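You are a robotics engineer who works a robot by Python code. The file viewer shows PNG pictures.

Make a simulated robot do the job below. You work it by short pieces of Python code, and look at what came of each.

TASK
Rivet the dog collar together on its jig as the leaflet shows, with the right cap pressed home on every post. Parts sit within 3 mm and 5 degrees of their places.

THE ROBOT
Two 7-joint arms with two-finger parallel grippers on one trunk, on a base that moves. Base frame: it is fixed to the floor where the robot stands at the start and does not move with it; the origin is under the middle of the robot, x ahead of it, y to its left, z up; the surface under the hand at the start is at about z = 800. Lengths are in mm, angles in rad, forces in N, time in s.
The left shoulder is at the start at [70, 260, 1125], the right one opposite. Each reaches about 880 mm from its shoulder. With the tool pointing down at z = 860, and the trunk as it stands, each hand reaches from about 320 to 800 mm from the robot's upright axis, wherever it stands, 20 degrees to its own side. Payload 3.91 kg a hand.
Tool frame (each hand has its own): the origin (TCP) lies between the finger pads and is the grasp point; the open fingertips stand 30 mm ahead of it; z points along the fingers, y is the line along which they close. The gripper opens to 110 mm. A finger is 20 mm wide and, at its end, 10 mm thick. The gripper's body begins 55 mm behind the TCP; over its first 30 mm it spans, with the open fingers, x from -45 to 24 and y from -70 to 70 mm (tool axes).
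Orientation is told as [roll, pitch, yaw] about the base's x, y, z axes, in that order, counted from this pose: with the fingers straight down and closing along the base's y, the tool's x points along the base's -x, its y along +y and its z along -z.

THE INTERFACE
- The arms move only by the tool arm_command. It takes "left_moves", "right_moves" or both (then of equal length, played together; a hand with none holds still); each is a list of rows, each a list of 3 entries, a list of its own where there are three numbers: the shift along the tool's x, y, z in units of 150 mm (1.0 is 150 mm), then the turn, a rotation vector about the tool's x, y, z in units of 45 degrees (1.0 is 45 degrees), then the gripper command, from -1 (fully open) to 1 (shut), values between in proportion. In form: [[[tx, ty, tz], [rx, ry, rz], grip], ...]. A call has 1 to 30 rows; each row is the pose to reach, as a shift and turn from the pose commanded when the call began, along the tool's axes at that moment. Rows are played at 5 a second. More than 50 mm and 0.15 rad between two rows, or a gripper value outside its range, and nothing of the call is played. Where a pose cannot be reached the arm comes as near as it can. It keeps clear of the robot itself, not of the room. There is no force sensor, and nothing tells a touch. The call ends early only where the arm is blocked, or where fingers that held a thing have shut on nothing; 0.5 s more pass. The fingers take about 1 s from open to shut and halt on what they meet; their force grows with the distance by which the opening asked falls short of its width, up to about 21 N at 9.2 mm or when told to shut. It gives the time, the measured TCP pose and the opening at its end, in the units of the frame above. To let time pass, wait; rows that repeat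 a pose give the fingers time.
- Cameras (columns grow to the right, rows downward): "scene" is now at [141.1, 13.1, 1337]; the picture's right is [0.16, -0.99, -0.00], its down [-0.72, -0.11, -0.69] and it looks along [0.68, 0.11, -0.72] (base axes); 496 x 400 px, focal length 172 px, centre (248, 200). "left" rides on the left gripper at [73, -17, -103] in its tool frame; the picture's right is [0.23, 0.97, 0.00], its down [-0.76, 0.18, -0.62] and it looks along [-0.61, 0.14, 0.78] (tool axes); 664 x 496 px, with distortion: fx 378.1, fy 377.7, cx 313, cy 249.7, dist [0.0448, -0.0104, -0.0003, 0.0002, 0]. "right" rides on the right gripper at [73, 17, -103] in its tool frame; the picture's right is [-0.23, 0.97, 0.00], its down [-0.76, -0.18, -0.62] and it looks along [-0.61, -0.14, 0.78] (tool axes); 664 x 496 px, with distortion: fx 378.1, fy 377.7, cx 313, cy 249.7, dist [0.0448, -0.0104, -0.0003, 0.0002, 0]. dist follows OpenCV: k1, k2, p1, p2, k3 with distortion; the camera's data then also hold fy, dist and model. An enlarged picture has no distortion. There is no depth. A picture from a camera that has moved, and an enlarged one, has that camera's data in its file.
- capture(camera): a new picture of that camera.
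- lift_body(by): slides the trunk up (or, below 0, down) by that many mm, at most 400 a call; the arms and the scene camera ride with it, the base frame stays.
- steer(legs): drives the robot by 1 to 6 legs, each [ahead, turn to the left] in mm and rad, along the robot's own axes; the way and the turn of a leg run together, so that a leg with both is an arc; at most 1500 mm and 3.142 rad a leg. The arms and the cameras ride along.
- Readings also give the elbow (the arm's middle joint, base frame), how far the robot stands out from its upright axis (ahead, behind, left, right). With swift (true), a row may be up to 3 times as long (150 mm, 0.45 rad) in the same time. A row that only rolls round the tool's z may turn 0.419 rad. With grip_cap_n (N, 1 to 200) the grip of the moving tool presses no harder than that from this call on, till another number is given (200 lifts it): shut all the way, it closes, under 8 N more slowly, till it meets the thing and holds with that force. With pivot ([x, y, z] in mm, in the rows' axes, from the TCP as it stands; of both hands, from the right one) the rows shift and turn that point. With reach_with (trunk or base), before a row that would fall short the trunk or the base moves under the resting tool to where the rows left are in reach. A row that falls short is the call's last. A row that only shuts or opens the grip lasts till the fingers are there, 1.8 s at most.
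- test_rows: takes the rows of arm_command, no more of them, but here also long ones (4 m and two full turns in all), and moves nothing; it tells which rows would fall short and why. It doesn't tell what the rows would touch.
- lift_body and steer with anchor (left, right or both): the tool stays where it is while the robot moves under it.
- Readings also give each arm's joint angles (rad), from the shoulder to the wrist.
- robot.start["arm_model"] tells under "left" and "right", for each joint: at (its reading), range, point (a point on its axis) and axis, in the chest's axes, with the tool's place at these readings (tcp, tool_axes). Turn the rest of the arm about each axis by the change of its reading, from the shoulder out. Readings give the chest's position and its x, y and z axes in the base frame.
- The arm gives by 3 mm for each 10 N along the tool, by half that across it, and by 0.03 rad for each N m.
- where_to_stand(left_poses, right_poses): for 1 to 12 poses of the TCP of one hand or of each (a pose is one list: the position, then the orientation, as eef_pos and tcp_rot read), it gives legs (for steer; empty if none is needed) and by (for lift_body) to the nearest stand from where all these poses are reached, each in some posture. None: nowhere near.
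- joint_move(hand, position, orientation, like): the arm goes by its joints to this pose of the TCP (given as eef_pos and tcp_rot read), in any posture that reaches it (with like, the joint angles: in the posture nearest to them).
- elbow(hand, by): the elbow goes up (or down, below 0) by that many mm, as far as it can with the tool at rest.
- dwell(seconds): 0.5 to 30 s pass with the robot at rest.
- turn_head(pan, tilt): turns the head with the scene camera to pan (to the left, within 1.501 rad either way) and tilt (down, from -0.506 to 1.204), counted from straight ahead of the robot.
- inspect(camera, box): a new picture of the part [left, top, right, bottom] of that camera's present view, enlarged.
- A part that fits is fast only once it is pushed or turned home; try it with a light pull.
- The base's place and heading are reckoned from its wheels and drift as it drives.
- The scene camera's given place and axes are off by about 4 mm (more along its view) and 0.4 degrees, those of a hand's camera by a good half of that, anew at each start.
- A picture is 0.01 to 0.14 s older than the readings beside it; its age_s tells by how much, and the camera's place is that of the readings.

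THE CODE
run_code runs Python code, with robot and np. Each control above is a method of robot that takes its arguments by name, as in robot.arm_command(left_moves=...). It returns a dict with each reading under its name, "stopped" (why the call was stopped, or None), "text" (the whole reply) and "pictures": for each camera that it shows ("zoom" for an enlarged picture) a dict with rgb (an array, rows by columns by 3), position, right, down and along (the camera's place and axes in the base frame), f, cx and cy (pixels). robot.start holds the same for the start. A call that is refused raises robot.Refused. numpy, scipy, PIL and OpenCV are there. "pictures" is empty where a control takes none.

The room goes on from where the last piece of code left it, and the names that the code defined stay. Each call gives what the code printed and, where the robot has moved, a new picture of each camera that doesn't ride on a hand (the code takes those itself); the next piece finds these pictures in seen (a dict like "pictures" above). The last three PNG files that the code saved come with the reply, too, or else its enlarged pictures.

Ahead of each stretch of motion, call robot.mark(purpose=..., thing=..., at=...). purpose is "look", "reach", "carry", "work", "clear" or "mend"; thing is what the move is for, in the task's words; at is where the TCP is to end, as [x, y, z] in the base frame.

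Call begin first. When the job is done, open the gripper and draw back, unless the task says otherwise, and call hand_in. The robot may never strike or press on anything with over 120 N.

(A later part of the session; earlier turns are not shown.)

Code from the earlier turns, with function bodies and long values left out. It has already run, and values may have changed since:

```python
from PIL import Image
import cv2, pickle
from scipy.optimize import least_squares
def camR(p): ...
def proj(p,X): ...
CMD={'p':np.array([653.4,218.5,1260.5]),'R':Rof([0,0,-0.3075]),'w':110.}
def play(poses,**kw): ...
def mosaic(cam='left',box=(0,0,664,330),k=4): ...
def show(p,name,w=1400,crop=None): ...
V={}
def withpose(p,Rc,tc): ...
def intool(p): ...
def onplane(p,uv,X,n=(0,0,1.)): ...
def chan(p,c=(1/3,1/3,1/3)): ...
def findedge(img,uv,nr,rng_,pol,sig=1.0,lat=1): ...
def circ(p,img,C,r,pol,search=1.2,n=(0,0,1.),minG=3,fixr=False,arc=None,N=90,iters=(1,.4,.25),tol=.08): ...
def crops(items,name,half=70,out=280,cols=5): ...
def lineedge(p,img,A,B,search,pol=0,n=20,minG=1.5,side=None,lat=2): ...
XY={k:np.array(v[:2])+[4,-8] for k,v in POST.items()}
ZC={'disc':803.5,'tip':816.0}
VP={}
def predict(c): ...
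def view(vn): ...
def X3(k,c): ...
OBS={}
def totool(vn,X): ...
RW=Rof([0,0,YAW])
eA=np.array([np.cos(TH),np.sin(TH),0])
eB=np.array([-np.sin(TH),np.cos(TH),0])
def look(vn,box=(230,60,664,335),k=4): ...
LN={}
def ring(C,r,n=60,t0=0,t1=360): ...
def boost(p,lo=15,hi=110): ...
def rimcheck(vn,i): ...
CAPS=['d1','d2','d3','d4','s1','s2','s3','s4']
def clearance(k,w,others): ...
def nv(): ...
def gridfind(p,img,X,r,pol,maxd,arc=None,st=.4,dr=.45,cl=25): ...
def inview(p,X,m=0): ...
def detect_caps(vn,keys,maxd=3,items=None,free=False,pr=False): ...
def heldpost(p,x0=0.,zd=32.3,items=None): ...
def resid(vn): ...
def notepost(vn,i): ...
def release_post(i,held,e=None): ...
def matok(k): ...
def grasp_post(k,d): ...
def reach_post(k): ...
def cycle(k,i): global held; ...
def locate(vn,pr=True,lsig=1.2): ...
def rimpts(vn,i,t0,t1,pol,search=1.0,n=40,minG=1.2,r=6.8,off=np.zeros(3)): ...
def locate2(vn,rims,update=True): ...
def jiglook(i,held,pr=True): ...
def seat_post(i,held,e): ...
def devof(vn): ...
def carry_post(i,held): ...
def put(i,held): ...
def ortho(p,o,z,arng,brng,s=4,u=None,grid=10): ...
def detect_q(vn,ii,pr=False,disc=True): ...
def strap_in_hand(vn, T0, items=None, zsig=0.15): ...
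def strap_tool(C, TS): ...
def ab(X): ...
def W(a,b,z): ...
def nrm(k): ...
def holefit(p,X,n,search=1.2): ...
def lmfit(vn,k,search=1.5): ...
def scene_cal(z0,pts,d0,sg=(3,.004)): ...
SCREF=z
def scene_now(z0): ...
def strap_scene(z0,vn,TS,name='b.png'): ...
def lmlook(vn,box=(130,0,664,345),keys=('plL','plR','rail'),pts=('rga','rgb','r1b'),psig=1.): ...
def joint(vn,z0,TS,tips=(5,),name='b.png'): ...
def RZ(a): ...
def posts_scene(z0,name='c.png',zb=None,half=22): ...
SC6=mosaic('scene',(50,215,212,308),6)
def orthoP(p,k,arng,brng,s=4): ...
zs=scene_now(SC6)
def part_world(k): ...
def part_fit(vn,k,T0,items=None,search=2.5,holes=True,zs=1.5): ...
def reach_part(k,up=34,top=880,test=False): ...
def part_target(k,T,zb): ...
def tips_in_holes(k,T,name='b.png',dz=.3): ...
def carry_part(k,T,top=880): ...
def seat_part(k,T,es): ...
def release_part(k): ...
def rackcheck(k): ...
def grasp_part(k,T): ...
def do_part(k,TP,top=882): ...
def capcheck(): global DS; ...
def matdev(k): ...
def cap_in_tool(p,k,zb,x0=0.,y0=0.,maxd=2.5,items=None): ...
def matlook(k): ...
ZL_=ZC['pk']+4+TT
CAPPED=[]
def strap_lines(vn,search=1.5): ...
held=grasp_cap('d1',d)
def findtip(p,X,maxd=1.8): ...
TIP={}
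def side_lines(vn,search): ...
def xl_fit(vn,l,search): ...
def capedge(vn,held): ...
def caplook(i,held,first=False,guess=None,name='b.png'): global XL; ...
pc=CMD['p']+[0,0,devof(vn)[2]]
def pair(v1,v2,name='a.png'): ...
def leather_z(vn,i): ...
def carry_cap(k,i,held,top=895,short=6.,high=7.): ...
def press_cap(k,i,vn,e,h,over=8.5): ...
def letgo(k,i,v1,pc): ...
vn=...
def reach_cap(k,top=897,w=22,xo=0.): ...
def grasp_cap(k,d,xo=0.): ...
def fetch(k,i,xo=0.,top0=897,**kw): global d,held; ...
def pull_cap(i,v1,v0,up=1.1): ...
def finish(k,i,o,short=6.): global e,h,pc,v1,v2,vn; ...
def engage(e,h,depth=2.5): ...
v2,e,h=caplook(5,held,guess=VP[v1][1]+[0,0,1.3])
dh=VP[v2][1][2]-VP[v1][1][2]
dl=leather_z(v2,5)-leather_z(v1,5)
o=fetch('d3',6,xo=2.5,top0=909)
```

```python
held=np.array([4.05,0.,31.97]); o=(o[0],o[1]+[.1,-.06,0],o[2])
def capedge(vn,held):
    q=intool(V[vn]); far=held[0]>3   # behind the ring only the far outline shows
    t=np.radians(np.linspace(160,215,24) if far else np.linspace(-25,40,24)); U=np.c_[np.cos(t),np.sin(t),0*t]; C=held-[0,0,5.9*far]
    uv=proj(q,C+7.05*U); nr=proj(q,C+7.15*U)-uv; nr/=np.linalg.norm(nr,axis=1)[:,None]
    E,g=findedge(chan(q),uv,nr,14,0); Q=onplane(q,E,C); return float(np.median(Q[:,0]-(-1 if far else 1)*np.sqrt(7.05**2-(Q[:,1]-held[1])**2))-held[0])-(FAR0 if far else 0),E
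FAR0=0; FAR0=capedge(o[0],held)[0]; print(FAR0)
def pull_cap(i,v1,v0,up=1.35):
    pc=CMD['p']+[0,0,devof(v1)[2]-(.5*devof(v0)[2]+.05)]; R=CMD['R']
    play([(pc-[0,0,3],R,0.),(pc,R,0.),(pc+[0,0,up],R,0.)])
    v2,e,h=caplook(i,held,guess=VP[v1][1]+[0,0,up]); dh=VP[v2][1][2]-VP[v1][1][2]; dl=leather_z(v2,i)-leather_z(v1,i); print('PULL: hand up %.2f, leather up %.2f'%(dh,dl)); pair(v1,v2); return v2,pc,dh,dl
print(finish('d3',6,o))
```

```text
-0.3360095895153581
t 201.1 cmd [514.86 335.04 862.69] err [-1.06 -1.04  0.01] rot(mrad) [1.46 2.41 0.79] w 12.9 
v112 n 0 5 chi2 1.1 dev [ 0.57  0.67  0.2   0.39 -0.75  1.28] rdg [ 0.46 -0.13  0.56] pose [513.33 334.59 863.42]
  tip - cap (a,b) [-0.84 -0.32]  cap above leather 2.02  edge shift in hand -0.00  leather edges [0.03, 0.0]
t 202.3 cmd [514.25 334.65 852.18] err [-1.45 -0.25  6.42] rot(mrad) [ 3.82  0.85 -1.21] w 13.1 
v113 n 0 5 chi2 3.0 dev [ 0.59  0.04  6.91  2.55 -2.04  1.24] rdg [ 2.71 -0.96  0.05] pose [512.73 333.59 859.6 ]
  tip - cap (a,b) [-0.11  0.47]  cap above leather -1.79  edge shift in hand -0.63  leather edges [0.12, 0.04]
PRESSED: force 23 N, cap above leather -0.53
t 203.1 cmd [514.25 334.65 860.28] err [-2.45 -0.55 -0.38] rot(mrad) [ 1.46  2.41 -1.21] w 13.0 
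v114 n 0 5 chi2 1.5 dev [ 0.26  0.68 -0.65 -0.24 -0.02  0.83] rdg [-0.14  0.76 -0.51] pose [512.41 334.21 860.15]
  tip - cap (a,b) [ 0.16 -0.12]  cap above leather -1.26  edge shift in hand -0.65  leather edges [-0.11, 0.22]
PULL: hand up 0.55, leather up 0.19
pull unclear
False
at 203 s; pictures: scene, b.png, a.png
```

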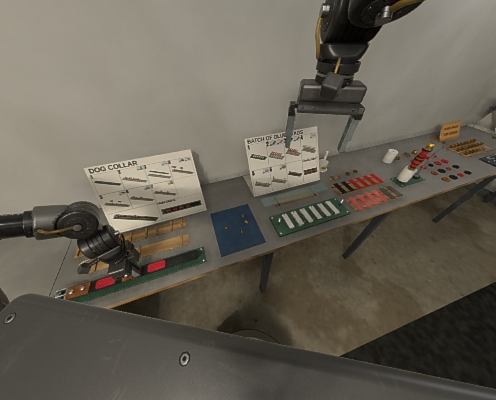

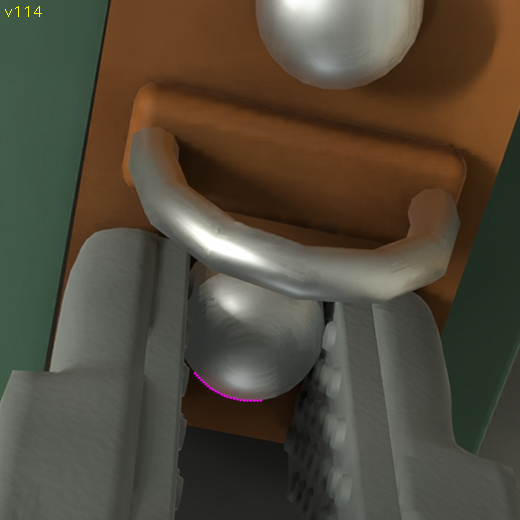

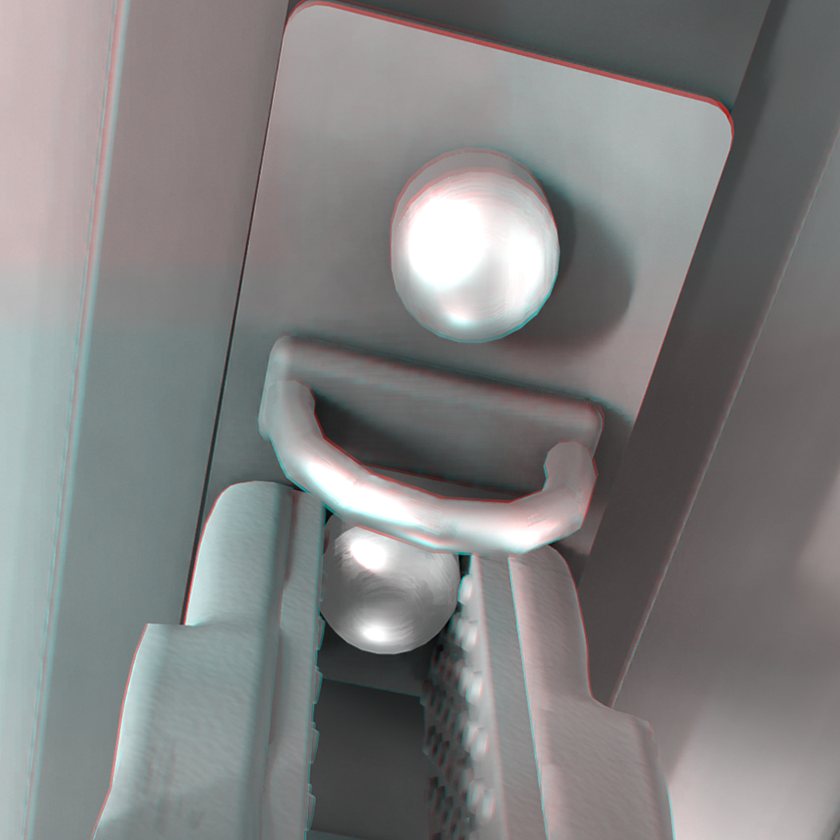

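```python
play([(CMD['p']+[0,0,.6],CMD['R'],0.)])
v2,e,h=caplook(6,held,guess=VP[v1][1]+[0,0,1.3]); dh=VP[v2][1][2]-VP[v1][1][2]; dl=leather_z(v2,6)-leather_z(v1,6); print('PULL: hand up %.2f, leather up %.2f'%(dh,dl)); pair(v1,v2)
if dh>.8 and dl>dh-.6: letgo('d3',6,v1,pc+[0,0,.2]); CAPPED.append(6)
```

```text
t 203.7 cmd [514.25 334.65 860.88] err [-2.35 -0.65  1.52] rot(mrad) [1.46 2.41 0.79] w 13.0 
v115 n 0 5 chi2 0.9 dev [ 0.59  0.74  0.09 -0.28 -1.3   1.51] rdg [-0.28 -0.97  0.72] pose [512.74 334.28 861.49]
  tip - cap (a,b) [-0.21 -0.11]  cap above leather 0.09  edge shift in hand -0.65  leather edges [0.55, 0.05]
PULL: hand up 1.89, leather up 1.36
t 204.3 cmd [514.25 334.65 858.53] err [-1.45  0.45  0.47] rot(mrad) [1.46 2.41 0.79] w 13.0 
t 204.9 cmd [514.25 334.65 858.53] err [-1.35  0.45  0.27] rot(mrad) [1.46 2.41 0.79] w 22.1 
v116 n 0 5 chi2 1.1 dev [0.9  0.73 0.47 0.24 0.31 1.63] rdg [0.07 0.71 1.26] pose [513.05 334.26 859.53]
  tip - cap (a,b) [-0.47 -0.06]  cap above leather -1.88  edge shift in hand -0.86  leather edges [0.14, 0.25]
DOWN: leather -0.10 against pressed
at 205 s; pictures: scene, a.png, b.png, c.png
```

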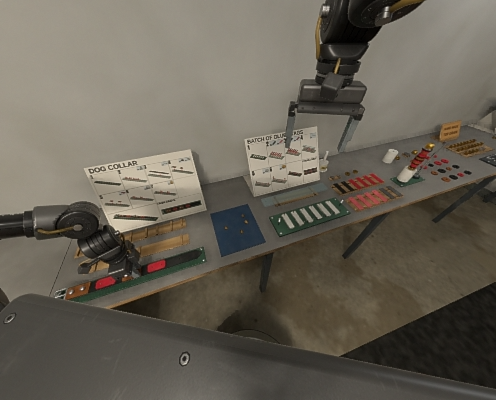

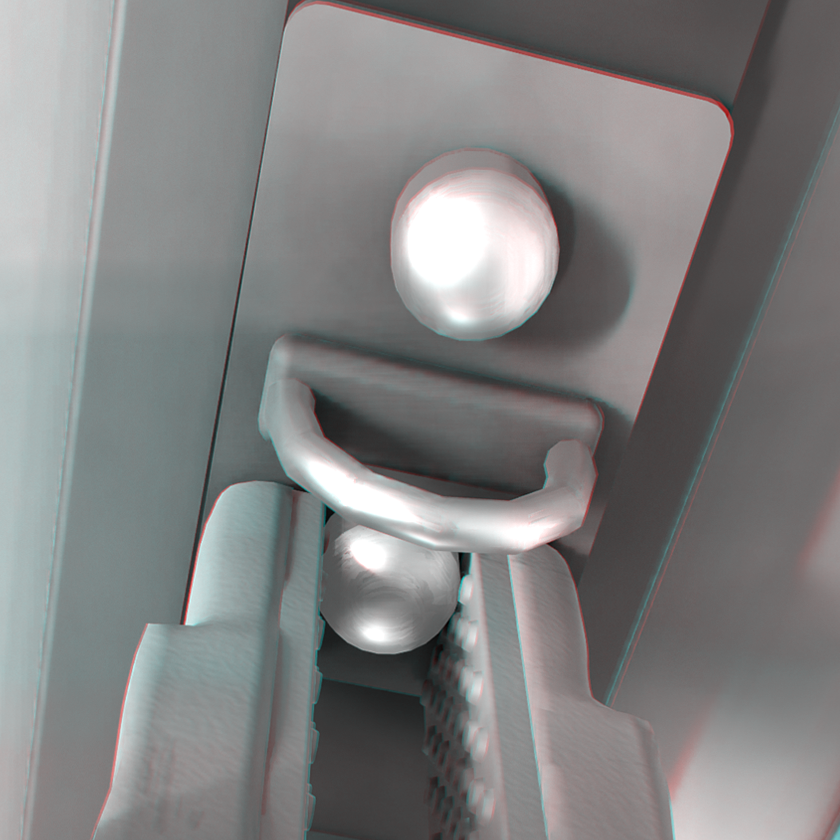

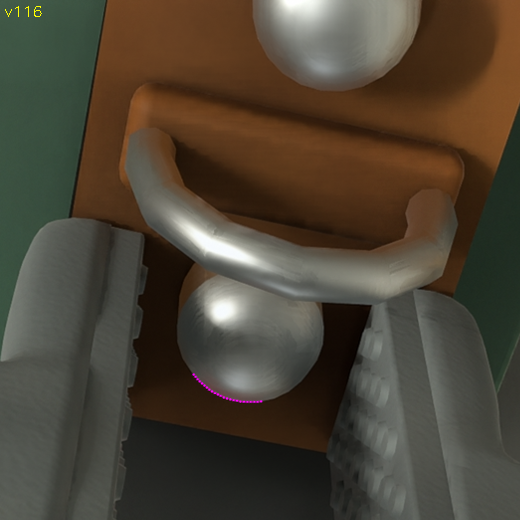

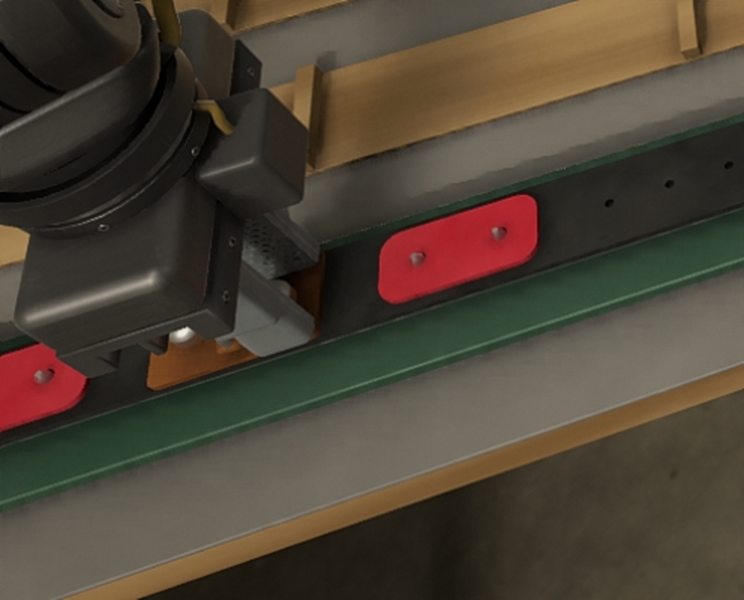

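```python
def pull_cap(i,v1,v0,up=1.5):
    pc=CMD['p']+[0,0,devof(v1)[2]-(.5*devof(v0)[2]+.05)]; R=CMD['R']
    play([(pc-[0,0,3],R,0.),(pc,R,0.),(pc+[0,0,up*.75],R,0.),(pc+[0,0,up],R,0.)])
    v2,e,h=caplook(i,held,guess=VP[v1][1]+[0,0,up]); dh=VP[v2][1][2]-VP[v1][1][2]; dl=leather_z(v2,i)-leather_z(v1,i); print('PULL: hand up %.2f, leather up %.2f'%(dh,dl)); pair(v1,v2); return v2,pc,dh,dl
def finish(k,i,o,short=6.):
    global vn,e,h,v1,v2,pc
    vn,e,h=o
    if not(abs(e[0])<2 and abs(e[1]-short)<2.5): print('tip not where expected'); return False
    engage(e+[0,.1,0],h); vn,e,h=caplook(i,held)
    if np.linalg.norm(e[:2])>1.1 or h>3.0: print('not engaged'); return False
    v1,hc=press_cap(k,i,vn,e,h,9.5)
    if hc>.2: print('not down'); return False
    v2,pc,dh,dl=pull_cap(i,v1,vn)
    if not(dh>.9 and dl>max(.45,dh-.7)): print('pull unclear'); return False
    letgo(k,i,v1,pc); CAPPED.append(i); return True
ZCAP=31.7; STEADY=np.array([.2,0,0])
o=fetch('s4',3,top0=900,short=7.)
```

```text
{'s1': array([-1.1,  0.2]), 's2': array([-0.7,  0.2]), 's3': array([-0.9, -0.1]), 's4': array([-1. ,  0.1])}
t 209.3 cmd [733.   -85.47 835.53] err [-1.7  -0.13  0.57] rot(mrad) [1.46 2.41 0.79] w 22.1 
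cap: shoulder [-0.47  0.25 26.35] 1.0 score 25 bottom [-0.22  0.2  31.7 ] 0.8 tip [-0.49  0.24 16.27]
v118 n 4 0 chi2 4.5 dev [0.58 0.59 1.14 0.96 0.22 0.14] rdg [0.13 0.61 0.82] pose [731.1  -86.13 836.17]
bottom z 31.75222409093789 shift [0 0 0]
t 210.0 cmd [733.   -85.47 835.53] err [-2.    0.07  0.47] rot(mrad) [-0.5   2.02 -1.21] w 12.7 
v119 n 4 0 chi2 5.1 dev [ 0.3   0.98  1.11  0.32  0.66 -0.24] rdg [-1.16  0.65 -0.33] pose [730.82 -85.74 836.15]
cap: shoulder [-1.35  0.03 26.38] 0.77 score 19 bottom [-0.8  -0.09 31.73] 0.96 tip [-1.42 -0.01 16.3 ]
t 215.0 cmd [491.6  448.13 871.79] err [-0.3  -0.03  0.01] rot(mrad) [1.46 2.41 0.79] w 12.7 
v120 n 1 4 chi2 2.3 dev [ 0.36 -0.05  0.04  0.13 -0.64  0.84] rdg [ 0.38  0.93 -0.08] pose [489.97 446.96 872.58]
tip [  0.16   0.01 833.81] 0.53
anchors [(True, [106.0, -39.79]), (False, [-0.0, -70.06])]
  tip - cap (a,b) [0.01 7.09]  cap above leather 11.42  edge shift in hand 0.33  leather edges [-0.0]
at 215 s; pictures: scene, m.png, b.png, a.png
```

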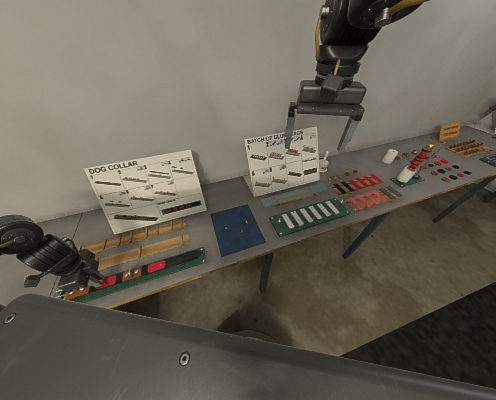

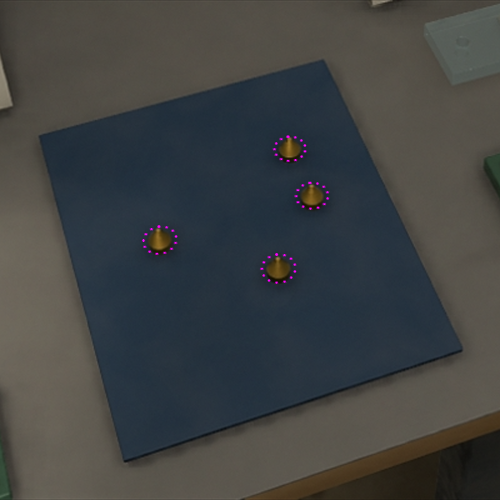

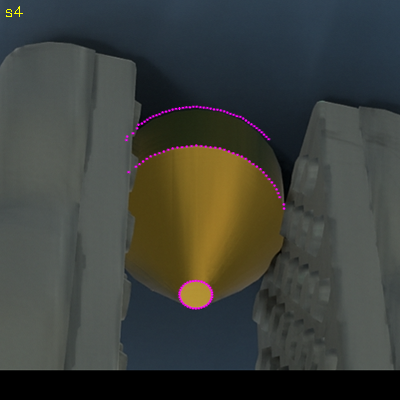

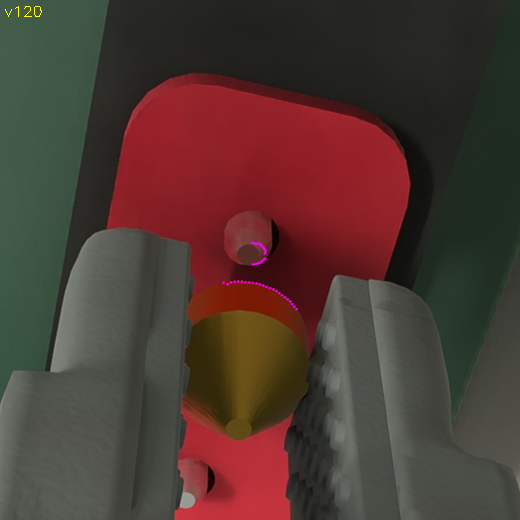

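```python
def findtip(p,X,maxd=1.8):
    a=p['rgb'].astype(np.float32); im=100*a[...,1]/(a[...,0]+a[...,1]+10)
    C,sc=gridfind(p,im,X,1.16,-1,maxd,st=.1,dr=.2,cl=4); return circ(p,im,C,1.16,-1,.3,N=36,fixr=True,tol=.07,minG=.3)
def press_cap(k,i,vn,e,h,over=8.5):
    robot.mark(purpose='work',thing='spike cap',at=(np.r_[XY['pk%d'%i],ZL_]-RW@held).round().tolist())
    sh=.8*(e[0]*eA+e[1]*eB)+.3*eB; P0c=CMD['p']+sh; seat=P0c-[0,0,h]; R=CMD['R']
    play([(P0c-[0,0,h*.4]-.3*eB,R,0.),(seat-.3*eB,R,0.),(seat-[0,0,over*.35],R,0.),(seat-[0,0,over*.7],R,0.),(seat-[0,0,over],R,0.)])
    v1,e,h1=caplook(i,held,guess=VP[vn][1]+sh-[0,0,h+1]); hc=h1-2*(capedge(v1,held)[0]-capedge(vn,held)[0]); print('PRESSED: force %.0f N, cap above leather %.2f'%(devof(v1)[2]/.3,hc)); return v1,hc
o=caplook(3,held,True,name='a.png'); tq=OBS[o[0]]['pk3','qt']; crops([(V[o[0]],tq['uv'],tq['E'],'')],'t.png',50,250)
if tq['q']>.7: print(finish('s4',3,o,7.))
```

```text
v121 n 1 4 chi2 2.2 dev [ 0.36  0.17  0.06  0.08 -0.32  0.95] rdg [ 0.38  0.93 -0.08] pose [489.96 447.18 872.6 ]
tip [ -0.17  -0.   833.81] 0.69
anchors [(True, [106.0, -39.56]), (False, [-0.0, -69.85])]
  tip - cap (a,b) [-0.36  6.86]  cap above leather 11.44  edge shift in hand 0.33  leather edges [0.0]
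at 215 s; pictures: a.png, t.png
```

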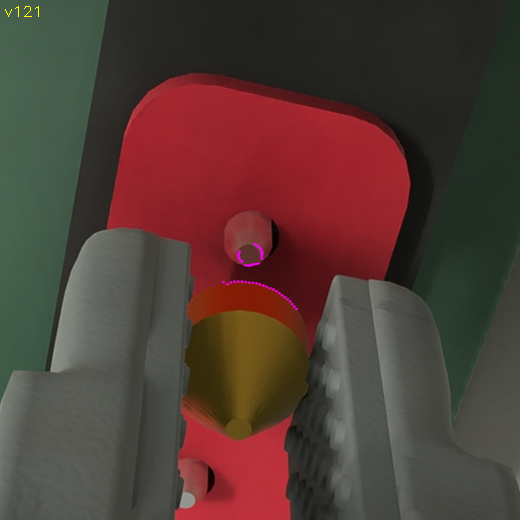

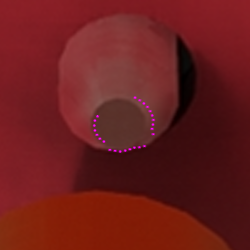

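```python
TIP[3]=TIP[3]-.12*eA+.08*eB
print(finish('s4',3,(o[0],o[1]+[-.12,.08,0],o[2]),7.))
```

```text
t 216.2 cmd [489.73 454.94 862.24] err [-1.63 -0.44  1.26] rot(mrad) [ 1.07  4.37 -1.21] w 12.7 
v122 n 0 5 chi2 1.3 dev [ 0.29 -0.25  0.31 -0.33  0.98  0.75] rdg [-0.25  1.82  0.12] pose [488.03 453.58 863.31]
  tip - cap (a,b) [0.19 0.29]  cap above leather 2.15  edge shift in hand 0.34  leather edges [-0.12]
t 217.5 cmd [489.78 455.49 850.59] err [-1.68 -1.99  8.11] rot(mrad) [ 1.48 -2.68  0.79] w 12.8 
v123 n 0 5 chi2 2.9 dev [ 0.38 -1.17  8.01  0.8  -3.89 -0.04] rdg [ 0.89 -4.12 -0.12] pose [488.15 453.24 859.36]
  tip - cap (a,b) [-0.01  0.65]  cap above leather -1.80  edge shift in hand -0.25  leather edges [-0.01]
PRESSED: force 27 N, cap above leather -0.62
t 218.4 cmd [489.78 455.49 859.89] err [-1.78  0.51 -0.49] rot(mrad) [-0.3   1.04 -1.21] w 12.7 
v124 n 0 5 chi2 0.8 dev [ 0.17 -0.16 -0.86 -1.49 -0.59  0.44] rdg [-1.42 -0.39 -0.18] pose [487.95 454.23 859.79]
  tip - cap (a,b) [ 0.1  -0.32]  cap above leather -1.37  edge shift in hand -0.21  leather edges [0.58]
PULL: hand up 0.44, leather up 0.09
pull unclear
False
at 218 s; pictures: scene, b.png, a.png
```

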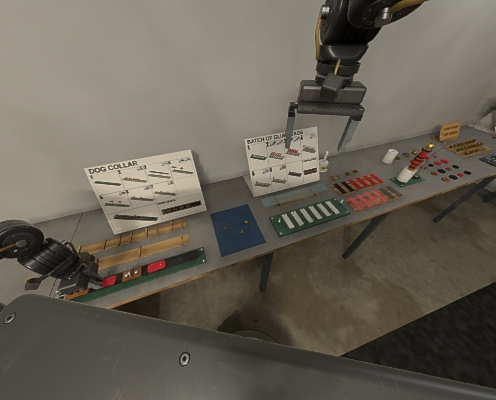

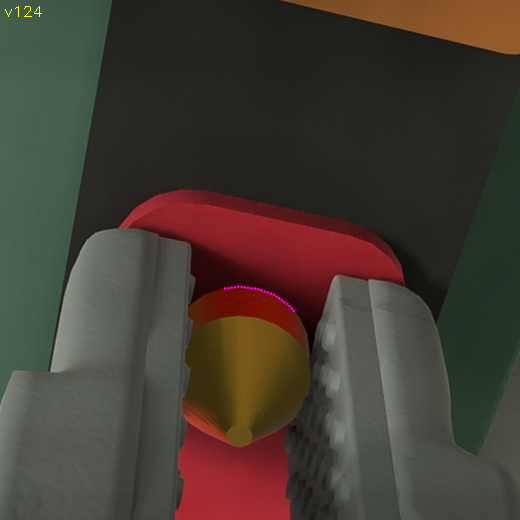

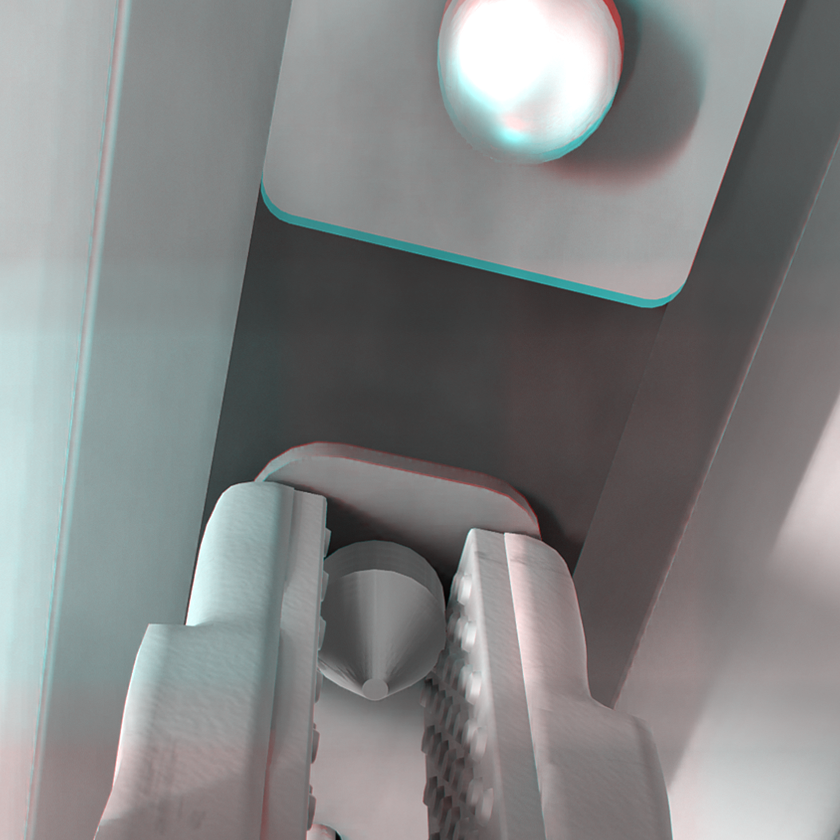

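```python
def pull_more(k,i,d=.6):
    play([(CMD['p']+[0,0,d],CMD['R'],0.)])
    v2,e,h=caplook(i,held,guess=VP[v1][1]+[0,0,1.3]); dh=VP[v2][1][2]-VP[v1][1][2]; dl=leather_z(v2,i)-leather_z(v1,i); print('PULL: hand up %.2f, leather up %.2f'%(dh,dl)); pair(v1,v2)
    if dh>.9 and dl>max(.45,dh-.7): letgo(k,i,v1,pc+[0,0,.2]-.3*eB); CAPPED.append(i); return True
    return False
print(pull_more('s4',3))
```

```text
t 219.0 cmd [489.78 455.49 860.49] err [-1.78 -0.99  1.01] rot(mrad) [-0.3   1.04 -0.21] w 12.7 
v125 n 0 5 chi2 0.9 dev [ 0.27 -0.21 -0.1  -1.82 -0.93  0.62] rdg [-1.75 -0.57 -0.12] pose [488.05 454.18 861.15]
  tip - cap (a,b) [ 0.01 -0.24]  cap above leather -0.01  edge shift in hand -0.21  leather edges [-0.13]
PULL: hand up 1.79, leather up 1.53
t 219.4 cmd [489.84 455.19 857.99] err [-1.94 -0.79  1.21] rot(mrad) [ 1.66  1.43 -1.21] w 12.7 
t 220.0 cmd [489.84 455.19 857.99] err [-1.84 -0.79  1.21] rot(mrad) [ 1.66  1.43 -0.21] w 21.8 
v126 n 0 5 chi2 0.8 dev [ 0.25 -0.1   0.66  0.47 -0.13  0.61] rdg [ 0.61 -0.06  0.12] pose [488.09 454.   859.41]
  tip - cap (a,b) [ 0.01 -0.13]  cap above leather -1.75  edge shift in hand -0.53  leather edges [0.52]
DOWN: leather 0.01 against pressed
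True
at 220 s; pictures: scene, a.png, b.png, c.png
```

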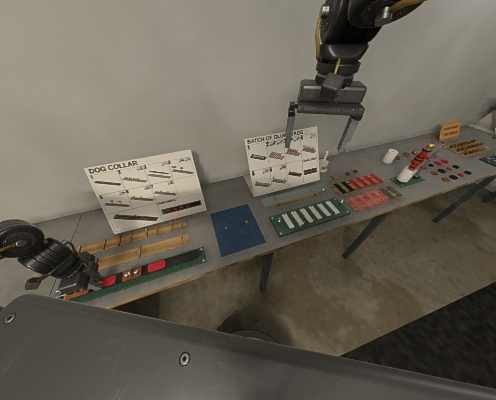

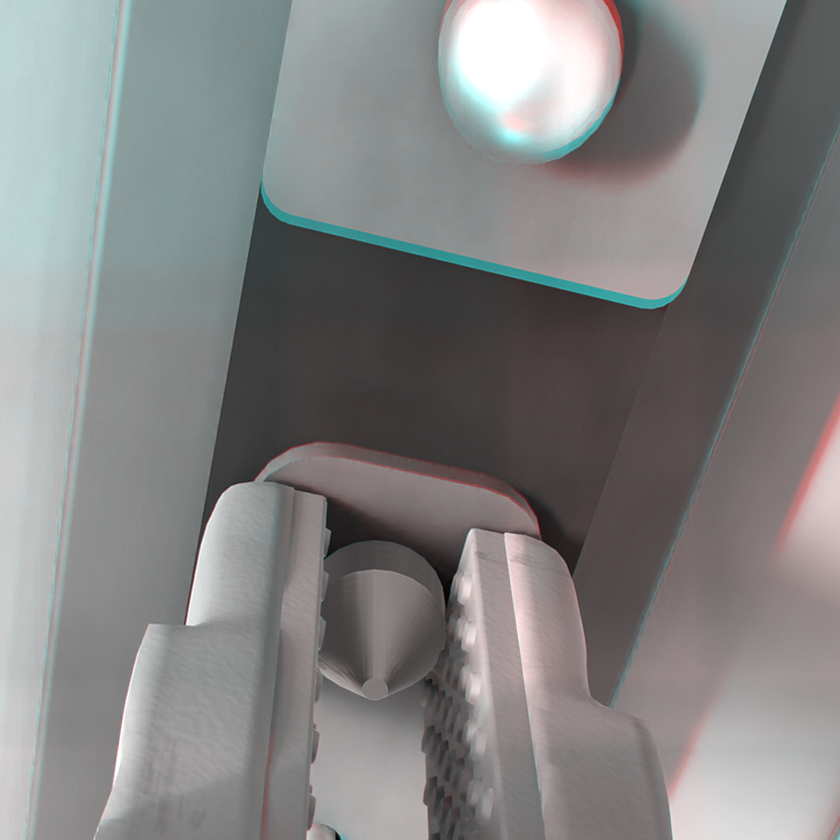

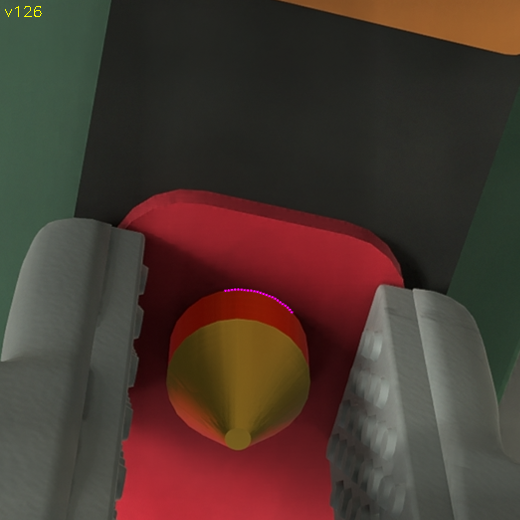

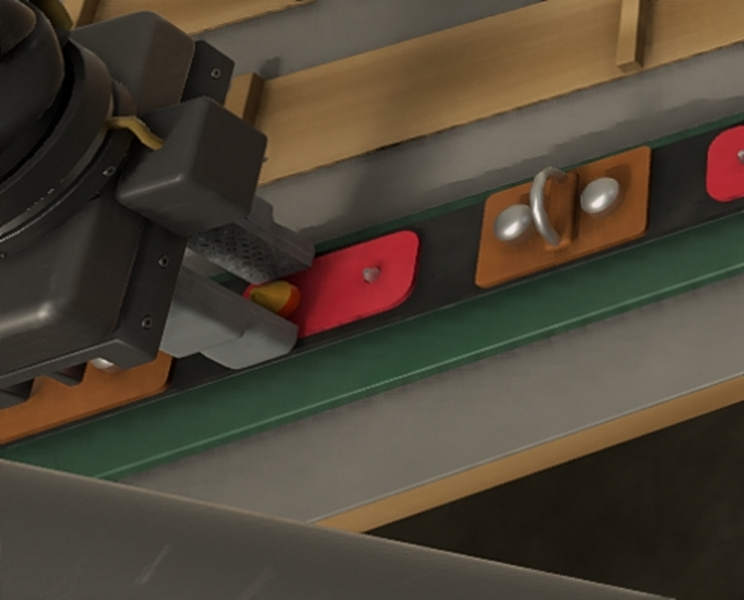

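```python
def pull_cap(i,v1,v0,up=2.0):
    pc=CMD['p']+[0,0,devof(v1)[2]-(.5*devof(v0)[2]+.05)]-.3*eB; R=CMD['R']
    play([(pc-[0,0,3],R,0.),(pc,R,0.),(pc+[0,0,up*.6],R,0.),(pc+[0,0,up*.85],R,0.),(pc+[0,0,up],R,0.)])
    v2,e,h=caplook(i,held,guess=VP[v1][1]+[0,0,1.3]); dh=VP[v2][1][2]-VP[v1][1][2]; dl=leather_z(v2,i)-leather_z(v1,i); print('PULL: hand up %.2f, leather up %.2f'%(dh,dl)); pair(v1,v2); return v2,pc,dh,dl
def tipshow(o,i): tq=OBS[o[0]]['pk%d'%i,'qt']; crops([(V[o[0]],tq['uv'],tq['E'],'')],'t.png',50,250)
STEADY=np.array([.3,0,.1])
o=fetch('s3',4,top0=903,short=7.)
if o: tipshow(o,4)
```

```text
{'s1': array([-1. ,  0.3]), 's2': array([-0.8,  0. ]), 's3': array([-1. , -0.1])}
t 224.8 cmd [694.01 -94.5  835.68] err [-1.01  0.4   0.12] rot(mrad) [ 1.66  1.43 -1.21] w 21.8 
cap: shoulder [-0.42  0.08 26.35] 1.0 score 25 bottom [-0.17  0.03 31.7 ] 0.82 tip [-0.37  0.04 16.27]
v128 n 2 0 chi2 5.6 dev [ 0.44  0.6   0.95  1.46  0.5  -0.3 ] rdg [ 0.29  0.58 -0.16] pose [691.97 -95.12 836.19]
bottom z 31.76419561599329 shift [0 0 0]
t 225.4 cmd [694.01 -94.5  835.68] err [-0.91 -0.8   0.12] rot(mrad) [ 1.46  2.41 -1.21] w 12.9 
v129 n 2 0 chi2 3.1 dev [ 0.85  1.    0.15  0.67  1.17 -0.42] rdg [-0.1   1.11 -0.19] pose [692.38 -94.72 835.38]
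cap: shoulder [-0.94 -0.06 25.61] 0.74 score 19 bottom [-0.46 -0.23 30.96] 0.9 tip [-0.91 -0.07 15.53]
t 230.1 cmd [498.01 416.45 870.99] err [-1.81 -0.55 -0.09] rot(mrad) [ 1.46  2.41 -1.21] w 12.8 
v130 n 1 4 chi2 4.0 dev [ 0.47 -0.37  0.41 -0.42  0.64  0.68] rdg [-0.21  2.26 -0.93] pose [496.46 414.96 872.09]
tip [ -0.23   0.06 833.81] 0.86
anchors [(True, [106.0, -198.71]), (False, [14.96, -92.74]), (False, [-0.0, -69.3])]
  tip - cap (a,b) [-0.28  7.47]  cap above leather 11.69  edge shift in hand 0.33  leather edges [0.0, 0.0]
at 230 s; pictures: scene, b.png, a.png, t.png
```

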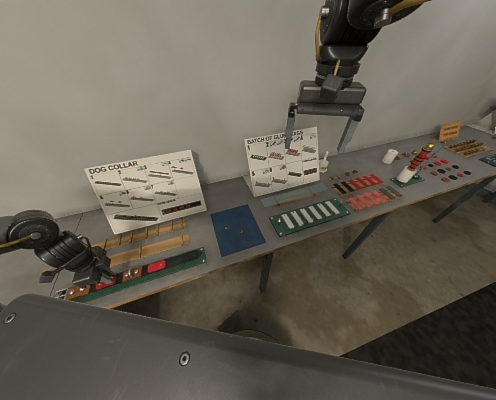

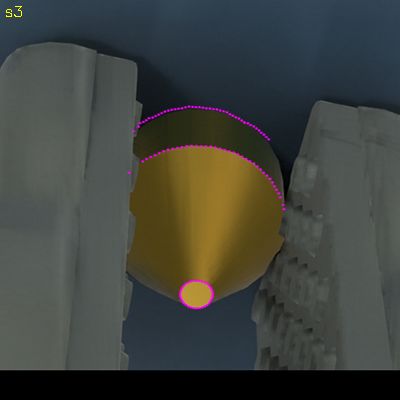

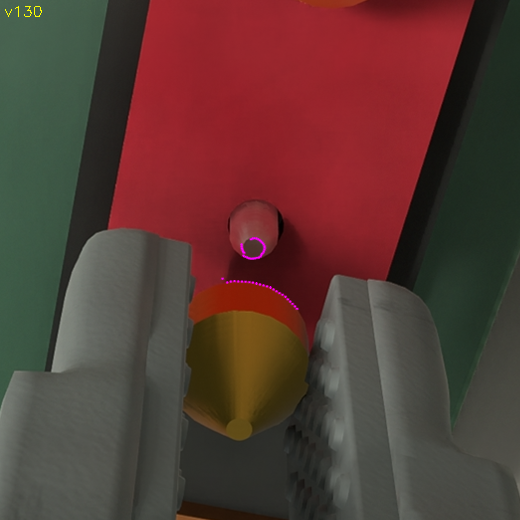

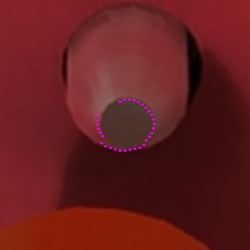

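```python
print(finish('s3',4,o,7.))
```

```text
t 231.4 cmd [496.23 423.81 861.18] err [-2.53 -0.31  0.52] rot(mrad) [ 1.46  2.41 -1.21] w 12.8 
v131 n 0 5 chi2 1.0 dev [ 0.23  0.35  0.06 -0.68  0.97  0.18] rdg [-0.69  1.54 -0.8 ] pose [494.44 423.06 861.94]
  tip - cap (a,b) [ 0.11 -0.87]  cap above leather 1.54  edge shift in hand 0.32  leather edges [-0.01, 0.08]
t 232.6 cmd [496.4  423.44 850.13] err [-1.2  -0.54  8.87] rot(mrad) [ 5.6  -2.87 -0.21] w 12.9 
v132 n 0 5 chi2 4.9 dev [-0.56  2.22  8.45  4.34 -3.5   0.4 ] rdg [ 4.04 -4.03 -0.12] pose [493.79 424.57 859.28]
  tip - cap (a,b) [ 0.27 -2.61]  cap above leather -1.12  edge shift in hand -0.13  leather edges [0.01, None]
PRESSED: force 28 N, cap above leather -0.21
t 233.8 cmd [496.45 423.15 860.5 ] err [-2.05 -0.05  0.4 ] rot(mrad) [ 2.25  3.59 -1.21] w 12.8 
v133 n 0 5 chi2 6.9 dev [-0.33  4.04 -0.24  0.88  1.54  0.85] rdg [ 0.54  2.04 -0.32] pose [494.1  426.08 860.95]
  tip - cap (a,b) [-0.15 -3.95]  cap above leather 0.56  edge shift in hand -0.10  leather edges [0.53, None]
PULL: hand up 1.68, leather up 1.27
t 234.3 cmd [496.45 423.15 857.9 ] err [-1.95 -0.05  1.4 ] rot(mrad) [ 2.25  3.59 -1.21] w 12.8 
t 234.9 cmd [496.45 423.15 857.9 ] err [-1.75 -0.15  1.2 ] rot(mrad) [ 2.25  3.59 -1.21] w 21.4 
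v134 n 0 5 chi2 3.9 dev [0.37 2.6  0.89 0.89 1.33 0.81] rdg [ 0.69  1.89 -0.53] pose [494.79 424.65 859.48]
  tip - cap (a,b) [-0.55 -2.41]  cap above leather -0.92  edge shift in hand -0.20  leather edges [0.29, None]
DOWN: leather 0.01 against pressed
True
at 235 s; pictures: scene, a.png, b.png, c.png
```

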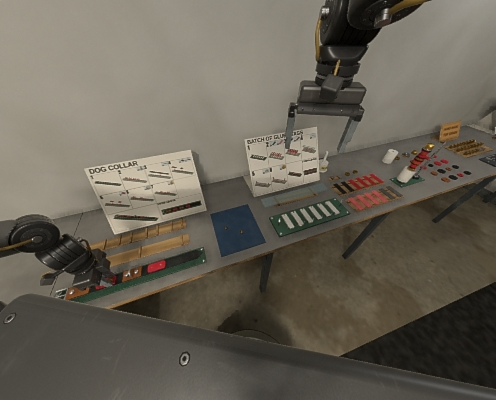

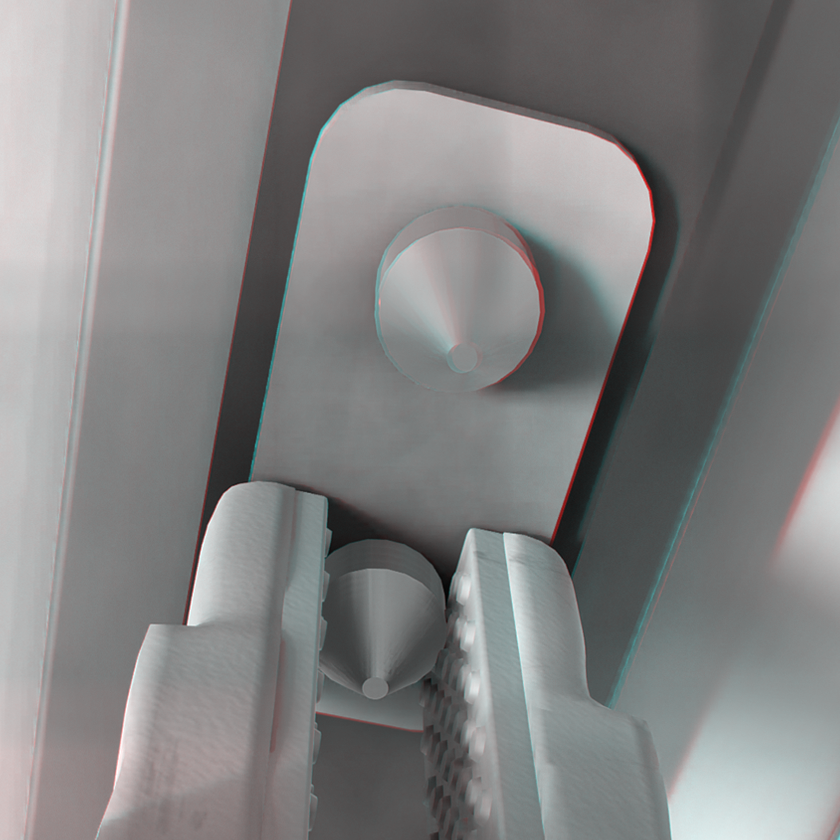

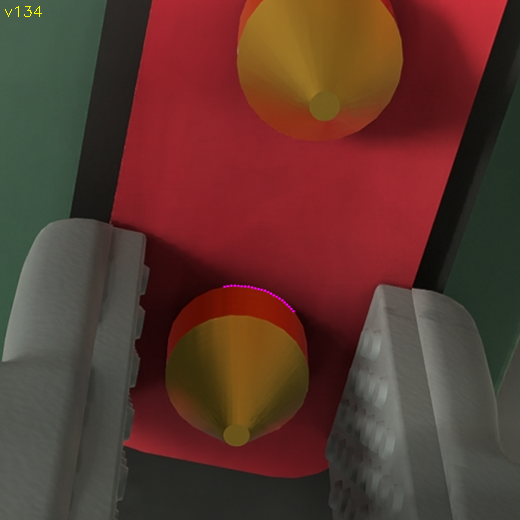

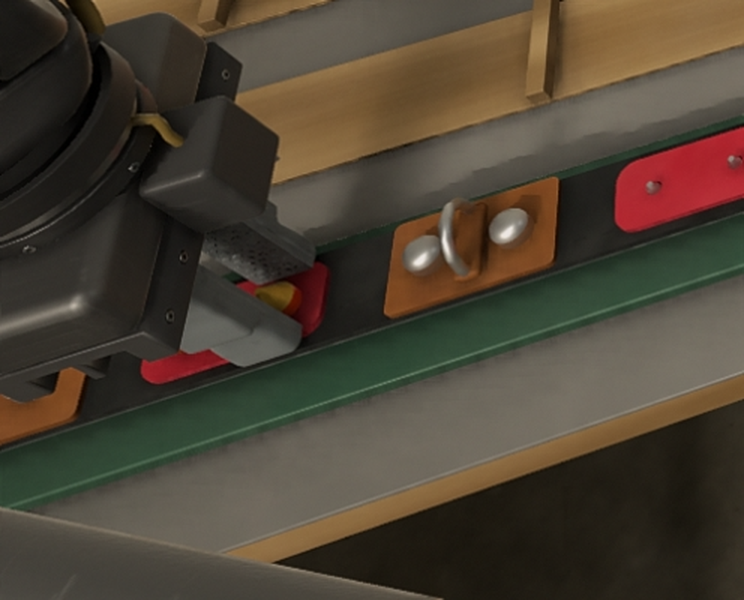

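```python
p=view('v134'); show(V['v134'],'a.png',900)
z=withpose(mosaic('scene',(50,215,212,308),6),camR(SCREF),SCREF['position'])
def scene_now(z0):
    z=withpose(z0,camR(SCREF),SCREF['position']); ref=withpose(SC6,camR(zs),zs['position']); a=chan(ref); b=chan(z0); pts=[]
    for X in (W(-26,-440,811),W(26,-440,811),W(26,58,811),W(124,-365,812),W(124,-195,812),W(165,-215,812),W(165,-388,802),W(73,2,802),W(165,55,802)):
        c=proj(ref,X)[0]; c2=proj(z,X)[0]
        if not inview(z,X,16): continue
        T=cv2.getRectSubPix(a,(25,25),tuple(c-.5)); best=least_squares(lambda d:(lambda P:((P-P.mean())/P.std()-(T-T.mean())/T.std()).ravel().astype(float))(cv2.getRectSubPix(b,(25,25),tuple(c2-.5+d-10))),np.full(2,10.),diff_step=.01)
        if best.cost<15: pts.append((X,c2+best.x-10))
    return scene_cal(z,pts,np.zeros(6),(1,.001))
z=scene_now(z); its=[]
for i in (4,5,6,7,8):
    X=np.r_[XY['pk%d'%i],ZL_]; its.append((boost(z,0,190),proj(z,X+[0,0,4])[0],np.vstack([proj(z,ring(X,7.05 if i in CAPPED else 2.9,20)),proj(z,ring(X+[0,0,15.4 if i==4 else 4.4],1.2,6))]),'p%d'%i))
crops(its,'b.png',24,280,5)
# mat outline
p=view('v1'); s_=1.3942857*5/3
p2=view('v2'); c0=onplane(p2,np.array([[467,223]])*1.69286,X3('A','mat'))[0]; c1=onplane(p2,np.array([[1386,446]])*1.69286,X3('A','mat'))[0]; print(ab(c0),ab(c1))
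MA=[ab(c0)[0],ab(c1)[0]]; MB=ab(c0)[1]
def mat_lines(vn,search=2.5):
    p=view(vn); R,t=VP[vn] if vn in VP else predict(V[vn]['cmd']); b=ab(t)[1]; L=[]
    for a,sd in ((MA[0],-eA),(MA[1],eA)):
        A,B=W(a,max(b-90,-690),ZC['mat']),W(a,min(b+50,MB-3),ZC['mat']); E=lineedge(p,chan(p,(1,0,-1)),A,B,search,1,side=sd,minG=2.5,n=60)
        if len(E)>10: L.append((E,A,B))
    return L
for v in ('v2','v21w','v27','v32','v37','v51','v56','v92','v110','v119'):
    print(v,[(len(E),ab(onplane(view(v),E,A))[[0,-1],:2].round(1).tolist()) for E,A,B in mat_lines(v)])
```

```text
scene px [ 0.1  0.   0.   0.1 -0.1 -0.2]
[ -35.44 -509.38  804.42] [ 201.29 -510.3   804.42]
v2 [(19, [[-36.3, -542.4], [-36.2, -512.4]]), (60, [[202.2, -611.0], [202.3, -512.7]])]
v21w [(50, [[-36.5, -667.0], [-36.2, -554.3]])]
v27 [(60, [[-36.2, -690.2], [-36.0, -583.7]]), (20, [[202.1, -690.5], [202.1, -656.2]])]
v32 [(52, [[202.4, -667.8], [202.7, -546.5]])]
v37 [(26, [[203.1, -604.4], [203.1, -544.9]])]
v51 [(60, [[202.7, -690.6], [203.0, -578.9]])]
v56 [(54, [[-36.0, -690.2], [-35.9, -635.1]]), (30, [[202.2, -690.4], [202.3, -660.3]])]
v92 [(60, [[-36.4, -690.2], [-36.3, -614.5]])]
v110 [(50, [[203.2, -676.4], [203.3, -607.4]])]
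v119 [(60, [[202.8, -690.6], [202.9, -610.7]])]
at 235 s; pictures: a.png, b.png
```

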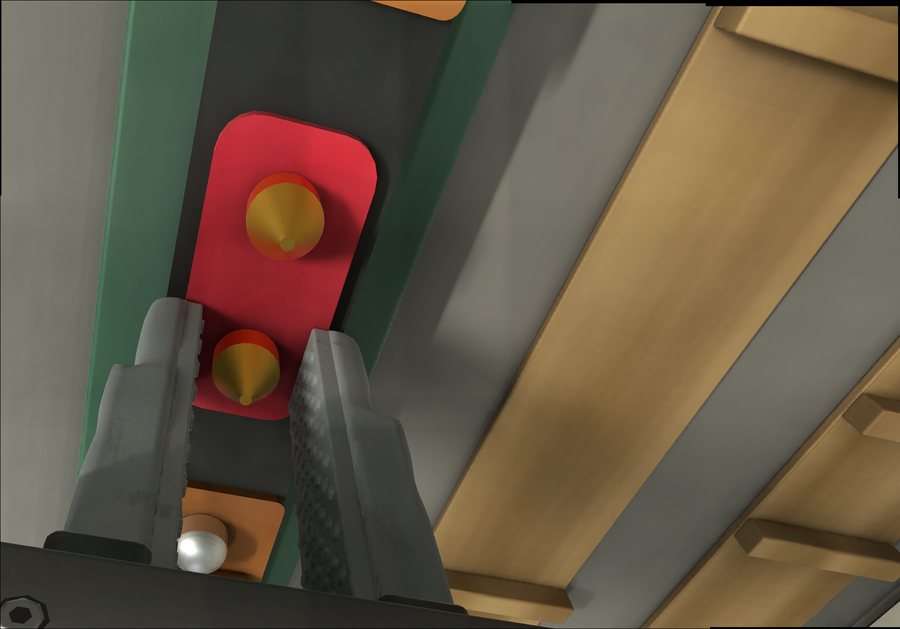

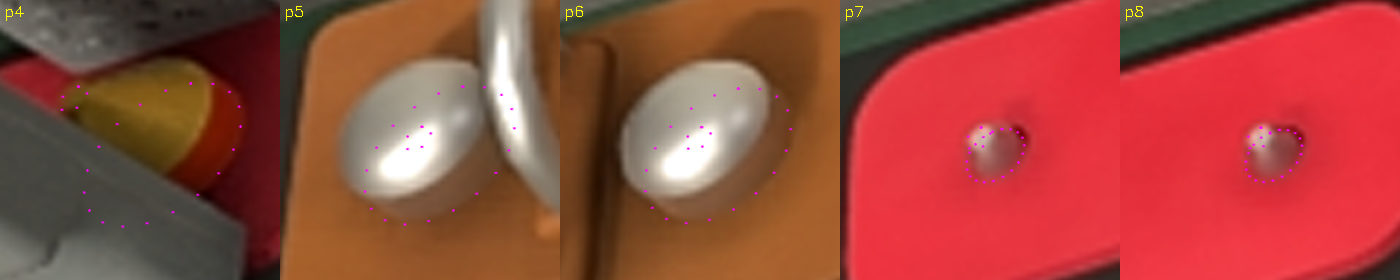

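```python
MA=[-36.2,202.3]
def matlook(k):
    vn=nv(); look(vn,(0,0,664,345)); detect_caps(vn,[c for c in CAPS if c[0]=='s' and c!=k]); LN[vn]=mat_lines(vn,3.5); locate(vn); return vn,totool(vn,X3(k,'mat'))[2]
_xl=xl_fit
def xl_fit(vn,l,search): return _xl(vn,l,min(search,1.5) if l['static'] else search)
STEADY=np.array([.6,.3,.2])
o=fetch('s2',7,top0=906,short=7.)
if o: tipshow(o,7)
```

```text
{'s1': array([-1.2,  0.3]), 's2': array([-1. ,  0.1])}
t 238.8 cmd [675.02   1.84 835.59] err [-0.82  0.26  0.11] rot(mrad) [ 2.25  3.59 -1.21] w 21.4 
cap: shoulder [-1.06  0.03 26.35] 1.0 score 25 bottom [-0.83 -0.32 31.7 ] 0.9 tip [-1.08 -0.   16.27]
v136 n 1 1 chi2 1.1 dev [ 0.51  0.63  0.18  0.55  1.42 -0.66] rdg [ 0.76  2.13 -0.84] pose [673.12   1.26 835.51]
bottom z 31.088788678772328 shift [ 0.    0.   -0.49]
t 239.8 cmd [675.02   1.84 836.08] err [-0.32 -0.14 -0.18] rot(mrad) [ 1.85  5.55 -1.21] w 13.0 
v137 n 1 1 chi2 1.8 dev [ 1.02  0.35  0.03  0.47  2.77 -0.7 ] rdg [ 0.77  3.55 -1.14] pose [673.64   0.99 835.85]
cap: shoulder [-0.64 -0.02 26.08] 0.75 score 19 bottom [-0.11 -0.15 31.43] 1.0 tip [-0.63 -0.04 16.  ]
t 243.1 cmd [525.05 280.94 871.63] err [-2.25  0.56 -0.53] rot(mrad) [ 1.85  5.55 -1.21] w 13.0 
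v138 n 1 4 chi2 3.4 dev [ 1.17  0.23 -0.14 -0.1   2.06  0.08] rdg [-0.06  3.69 -0.94] pose [524.09 280.02 871.9 ]
tip [ -0.07   0.   833.81] 0.81
anchors [(False, [-0.0, -239.35])]
  tip - cap (a,b) [-0.51  7.18]  cap above leather 11.04  edge shift in hand 0.29  leather edges [-0.0]
at 243 s; pictures: scene, b.png, a.png, t.png
```

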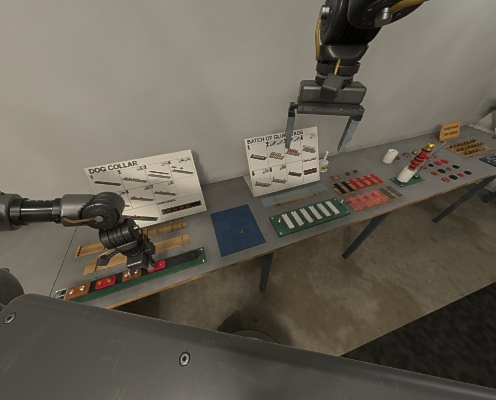

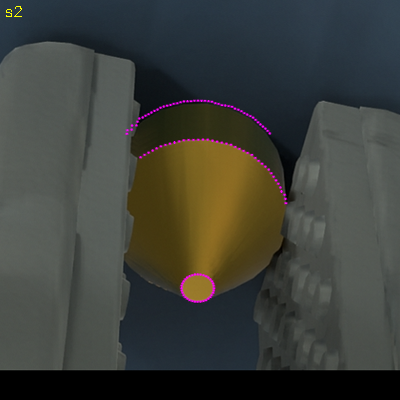

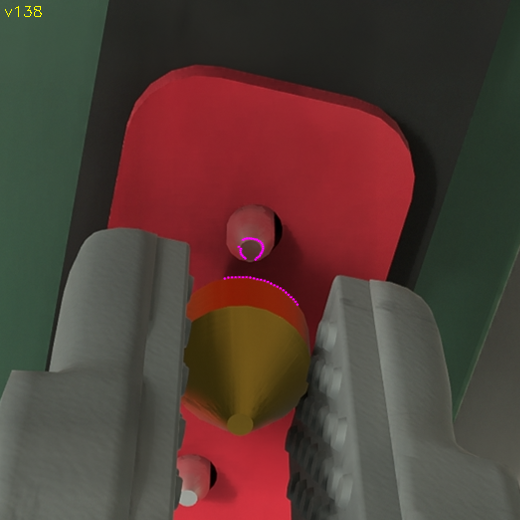

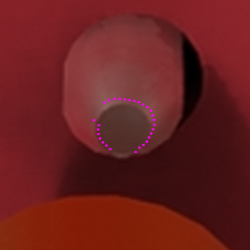

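```python
TIP[7]=TIP[7]-.1*eB
ok=finish('s2',7,(o[0],o[1]+[.1,-.25,0],o[2]),7.); print(ok)
if ok:
    import shutil; shutil.copy('a.png','pull7.png')
    STEADY=np.array([.9,.3,.1]); o=fetch('s1',8,top0=897,top=889,short=7.)
    if o: tipshow(o,8)
    Image.open('pull7.png').save('p7.png')
```

```text
t 244.4 cmd [523.26 287.75 862.46] err [-2.76 -0.55  1.14] rot(mrad) [ 1.85  5.55 -0.21] w 13.0 
v139 n 0 5 chi2 2.2 dev [ 0.75 -1.63  0.1  -0.51  3.41  1.54] rdg [-0.55  4.11  1.19] pose [521.88 284.99 863.  ]
  tip - cap (a,b) [0.72 1.77]  cap above leather 2.13  edge shift in hand 0.28  leather edges [0.0]
not engaged
False
at 244 s; pictures: scene, b.png
```

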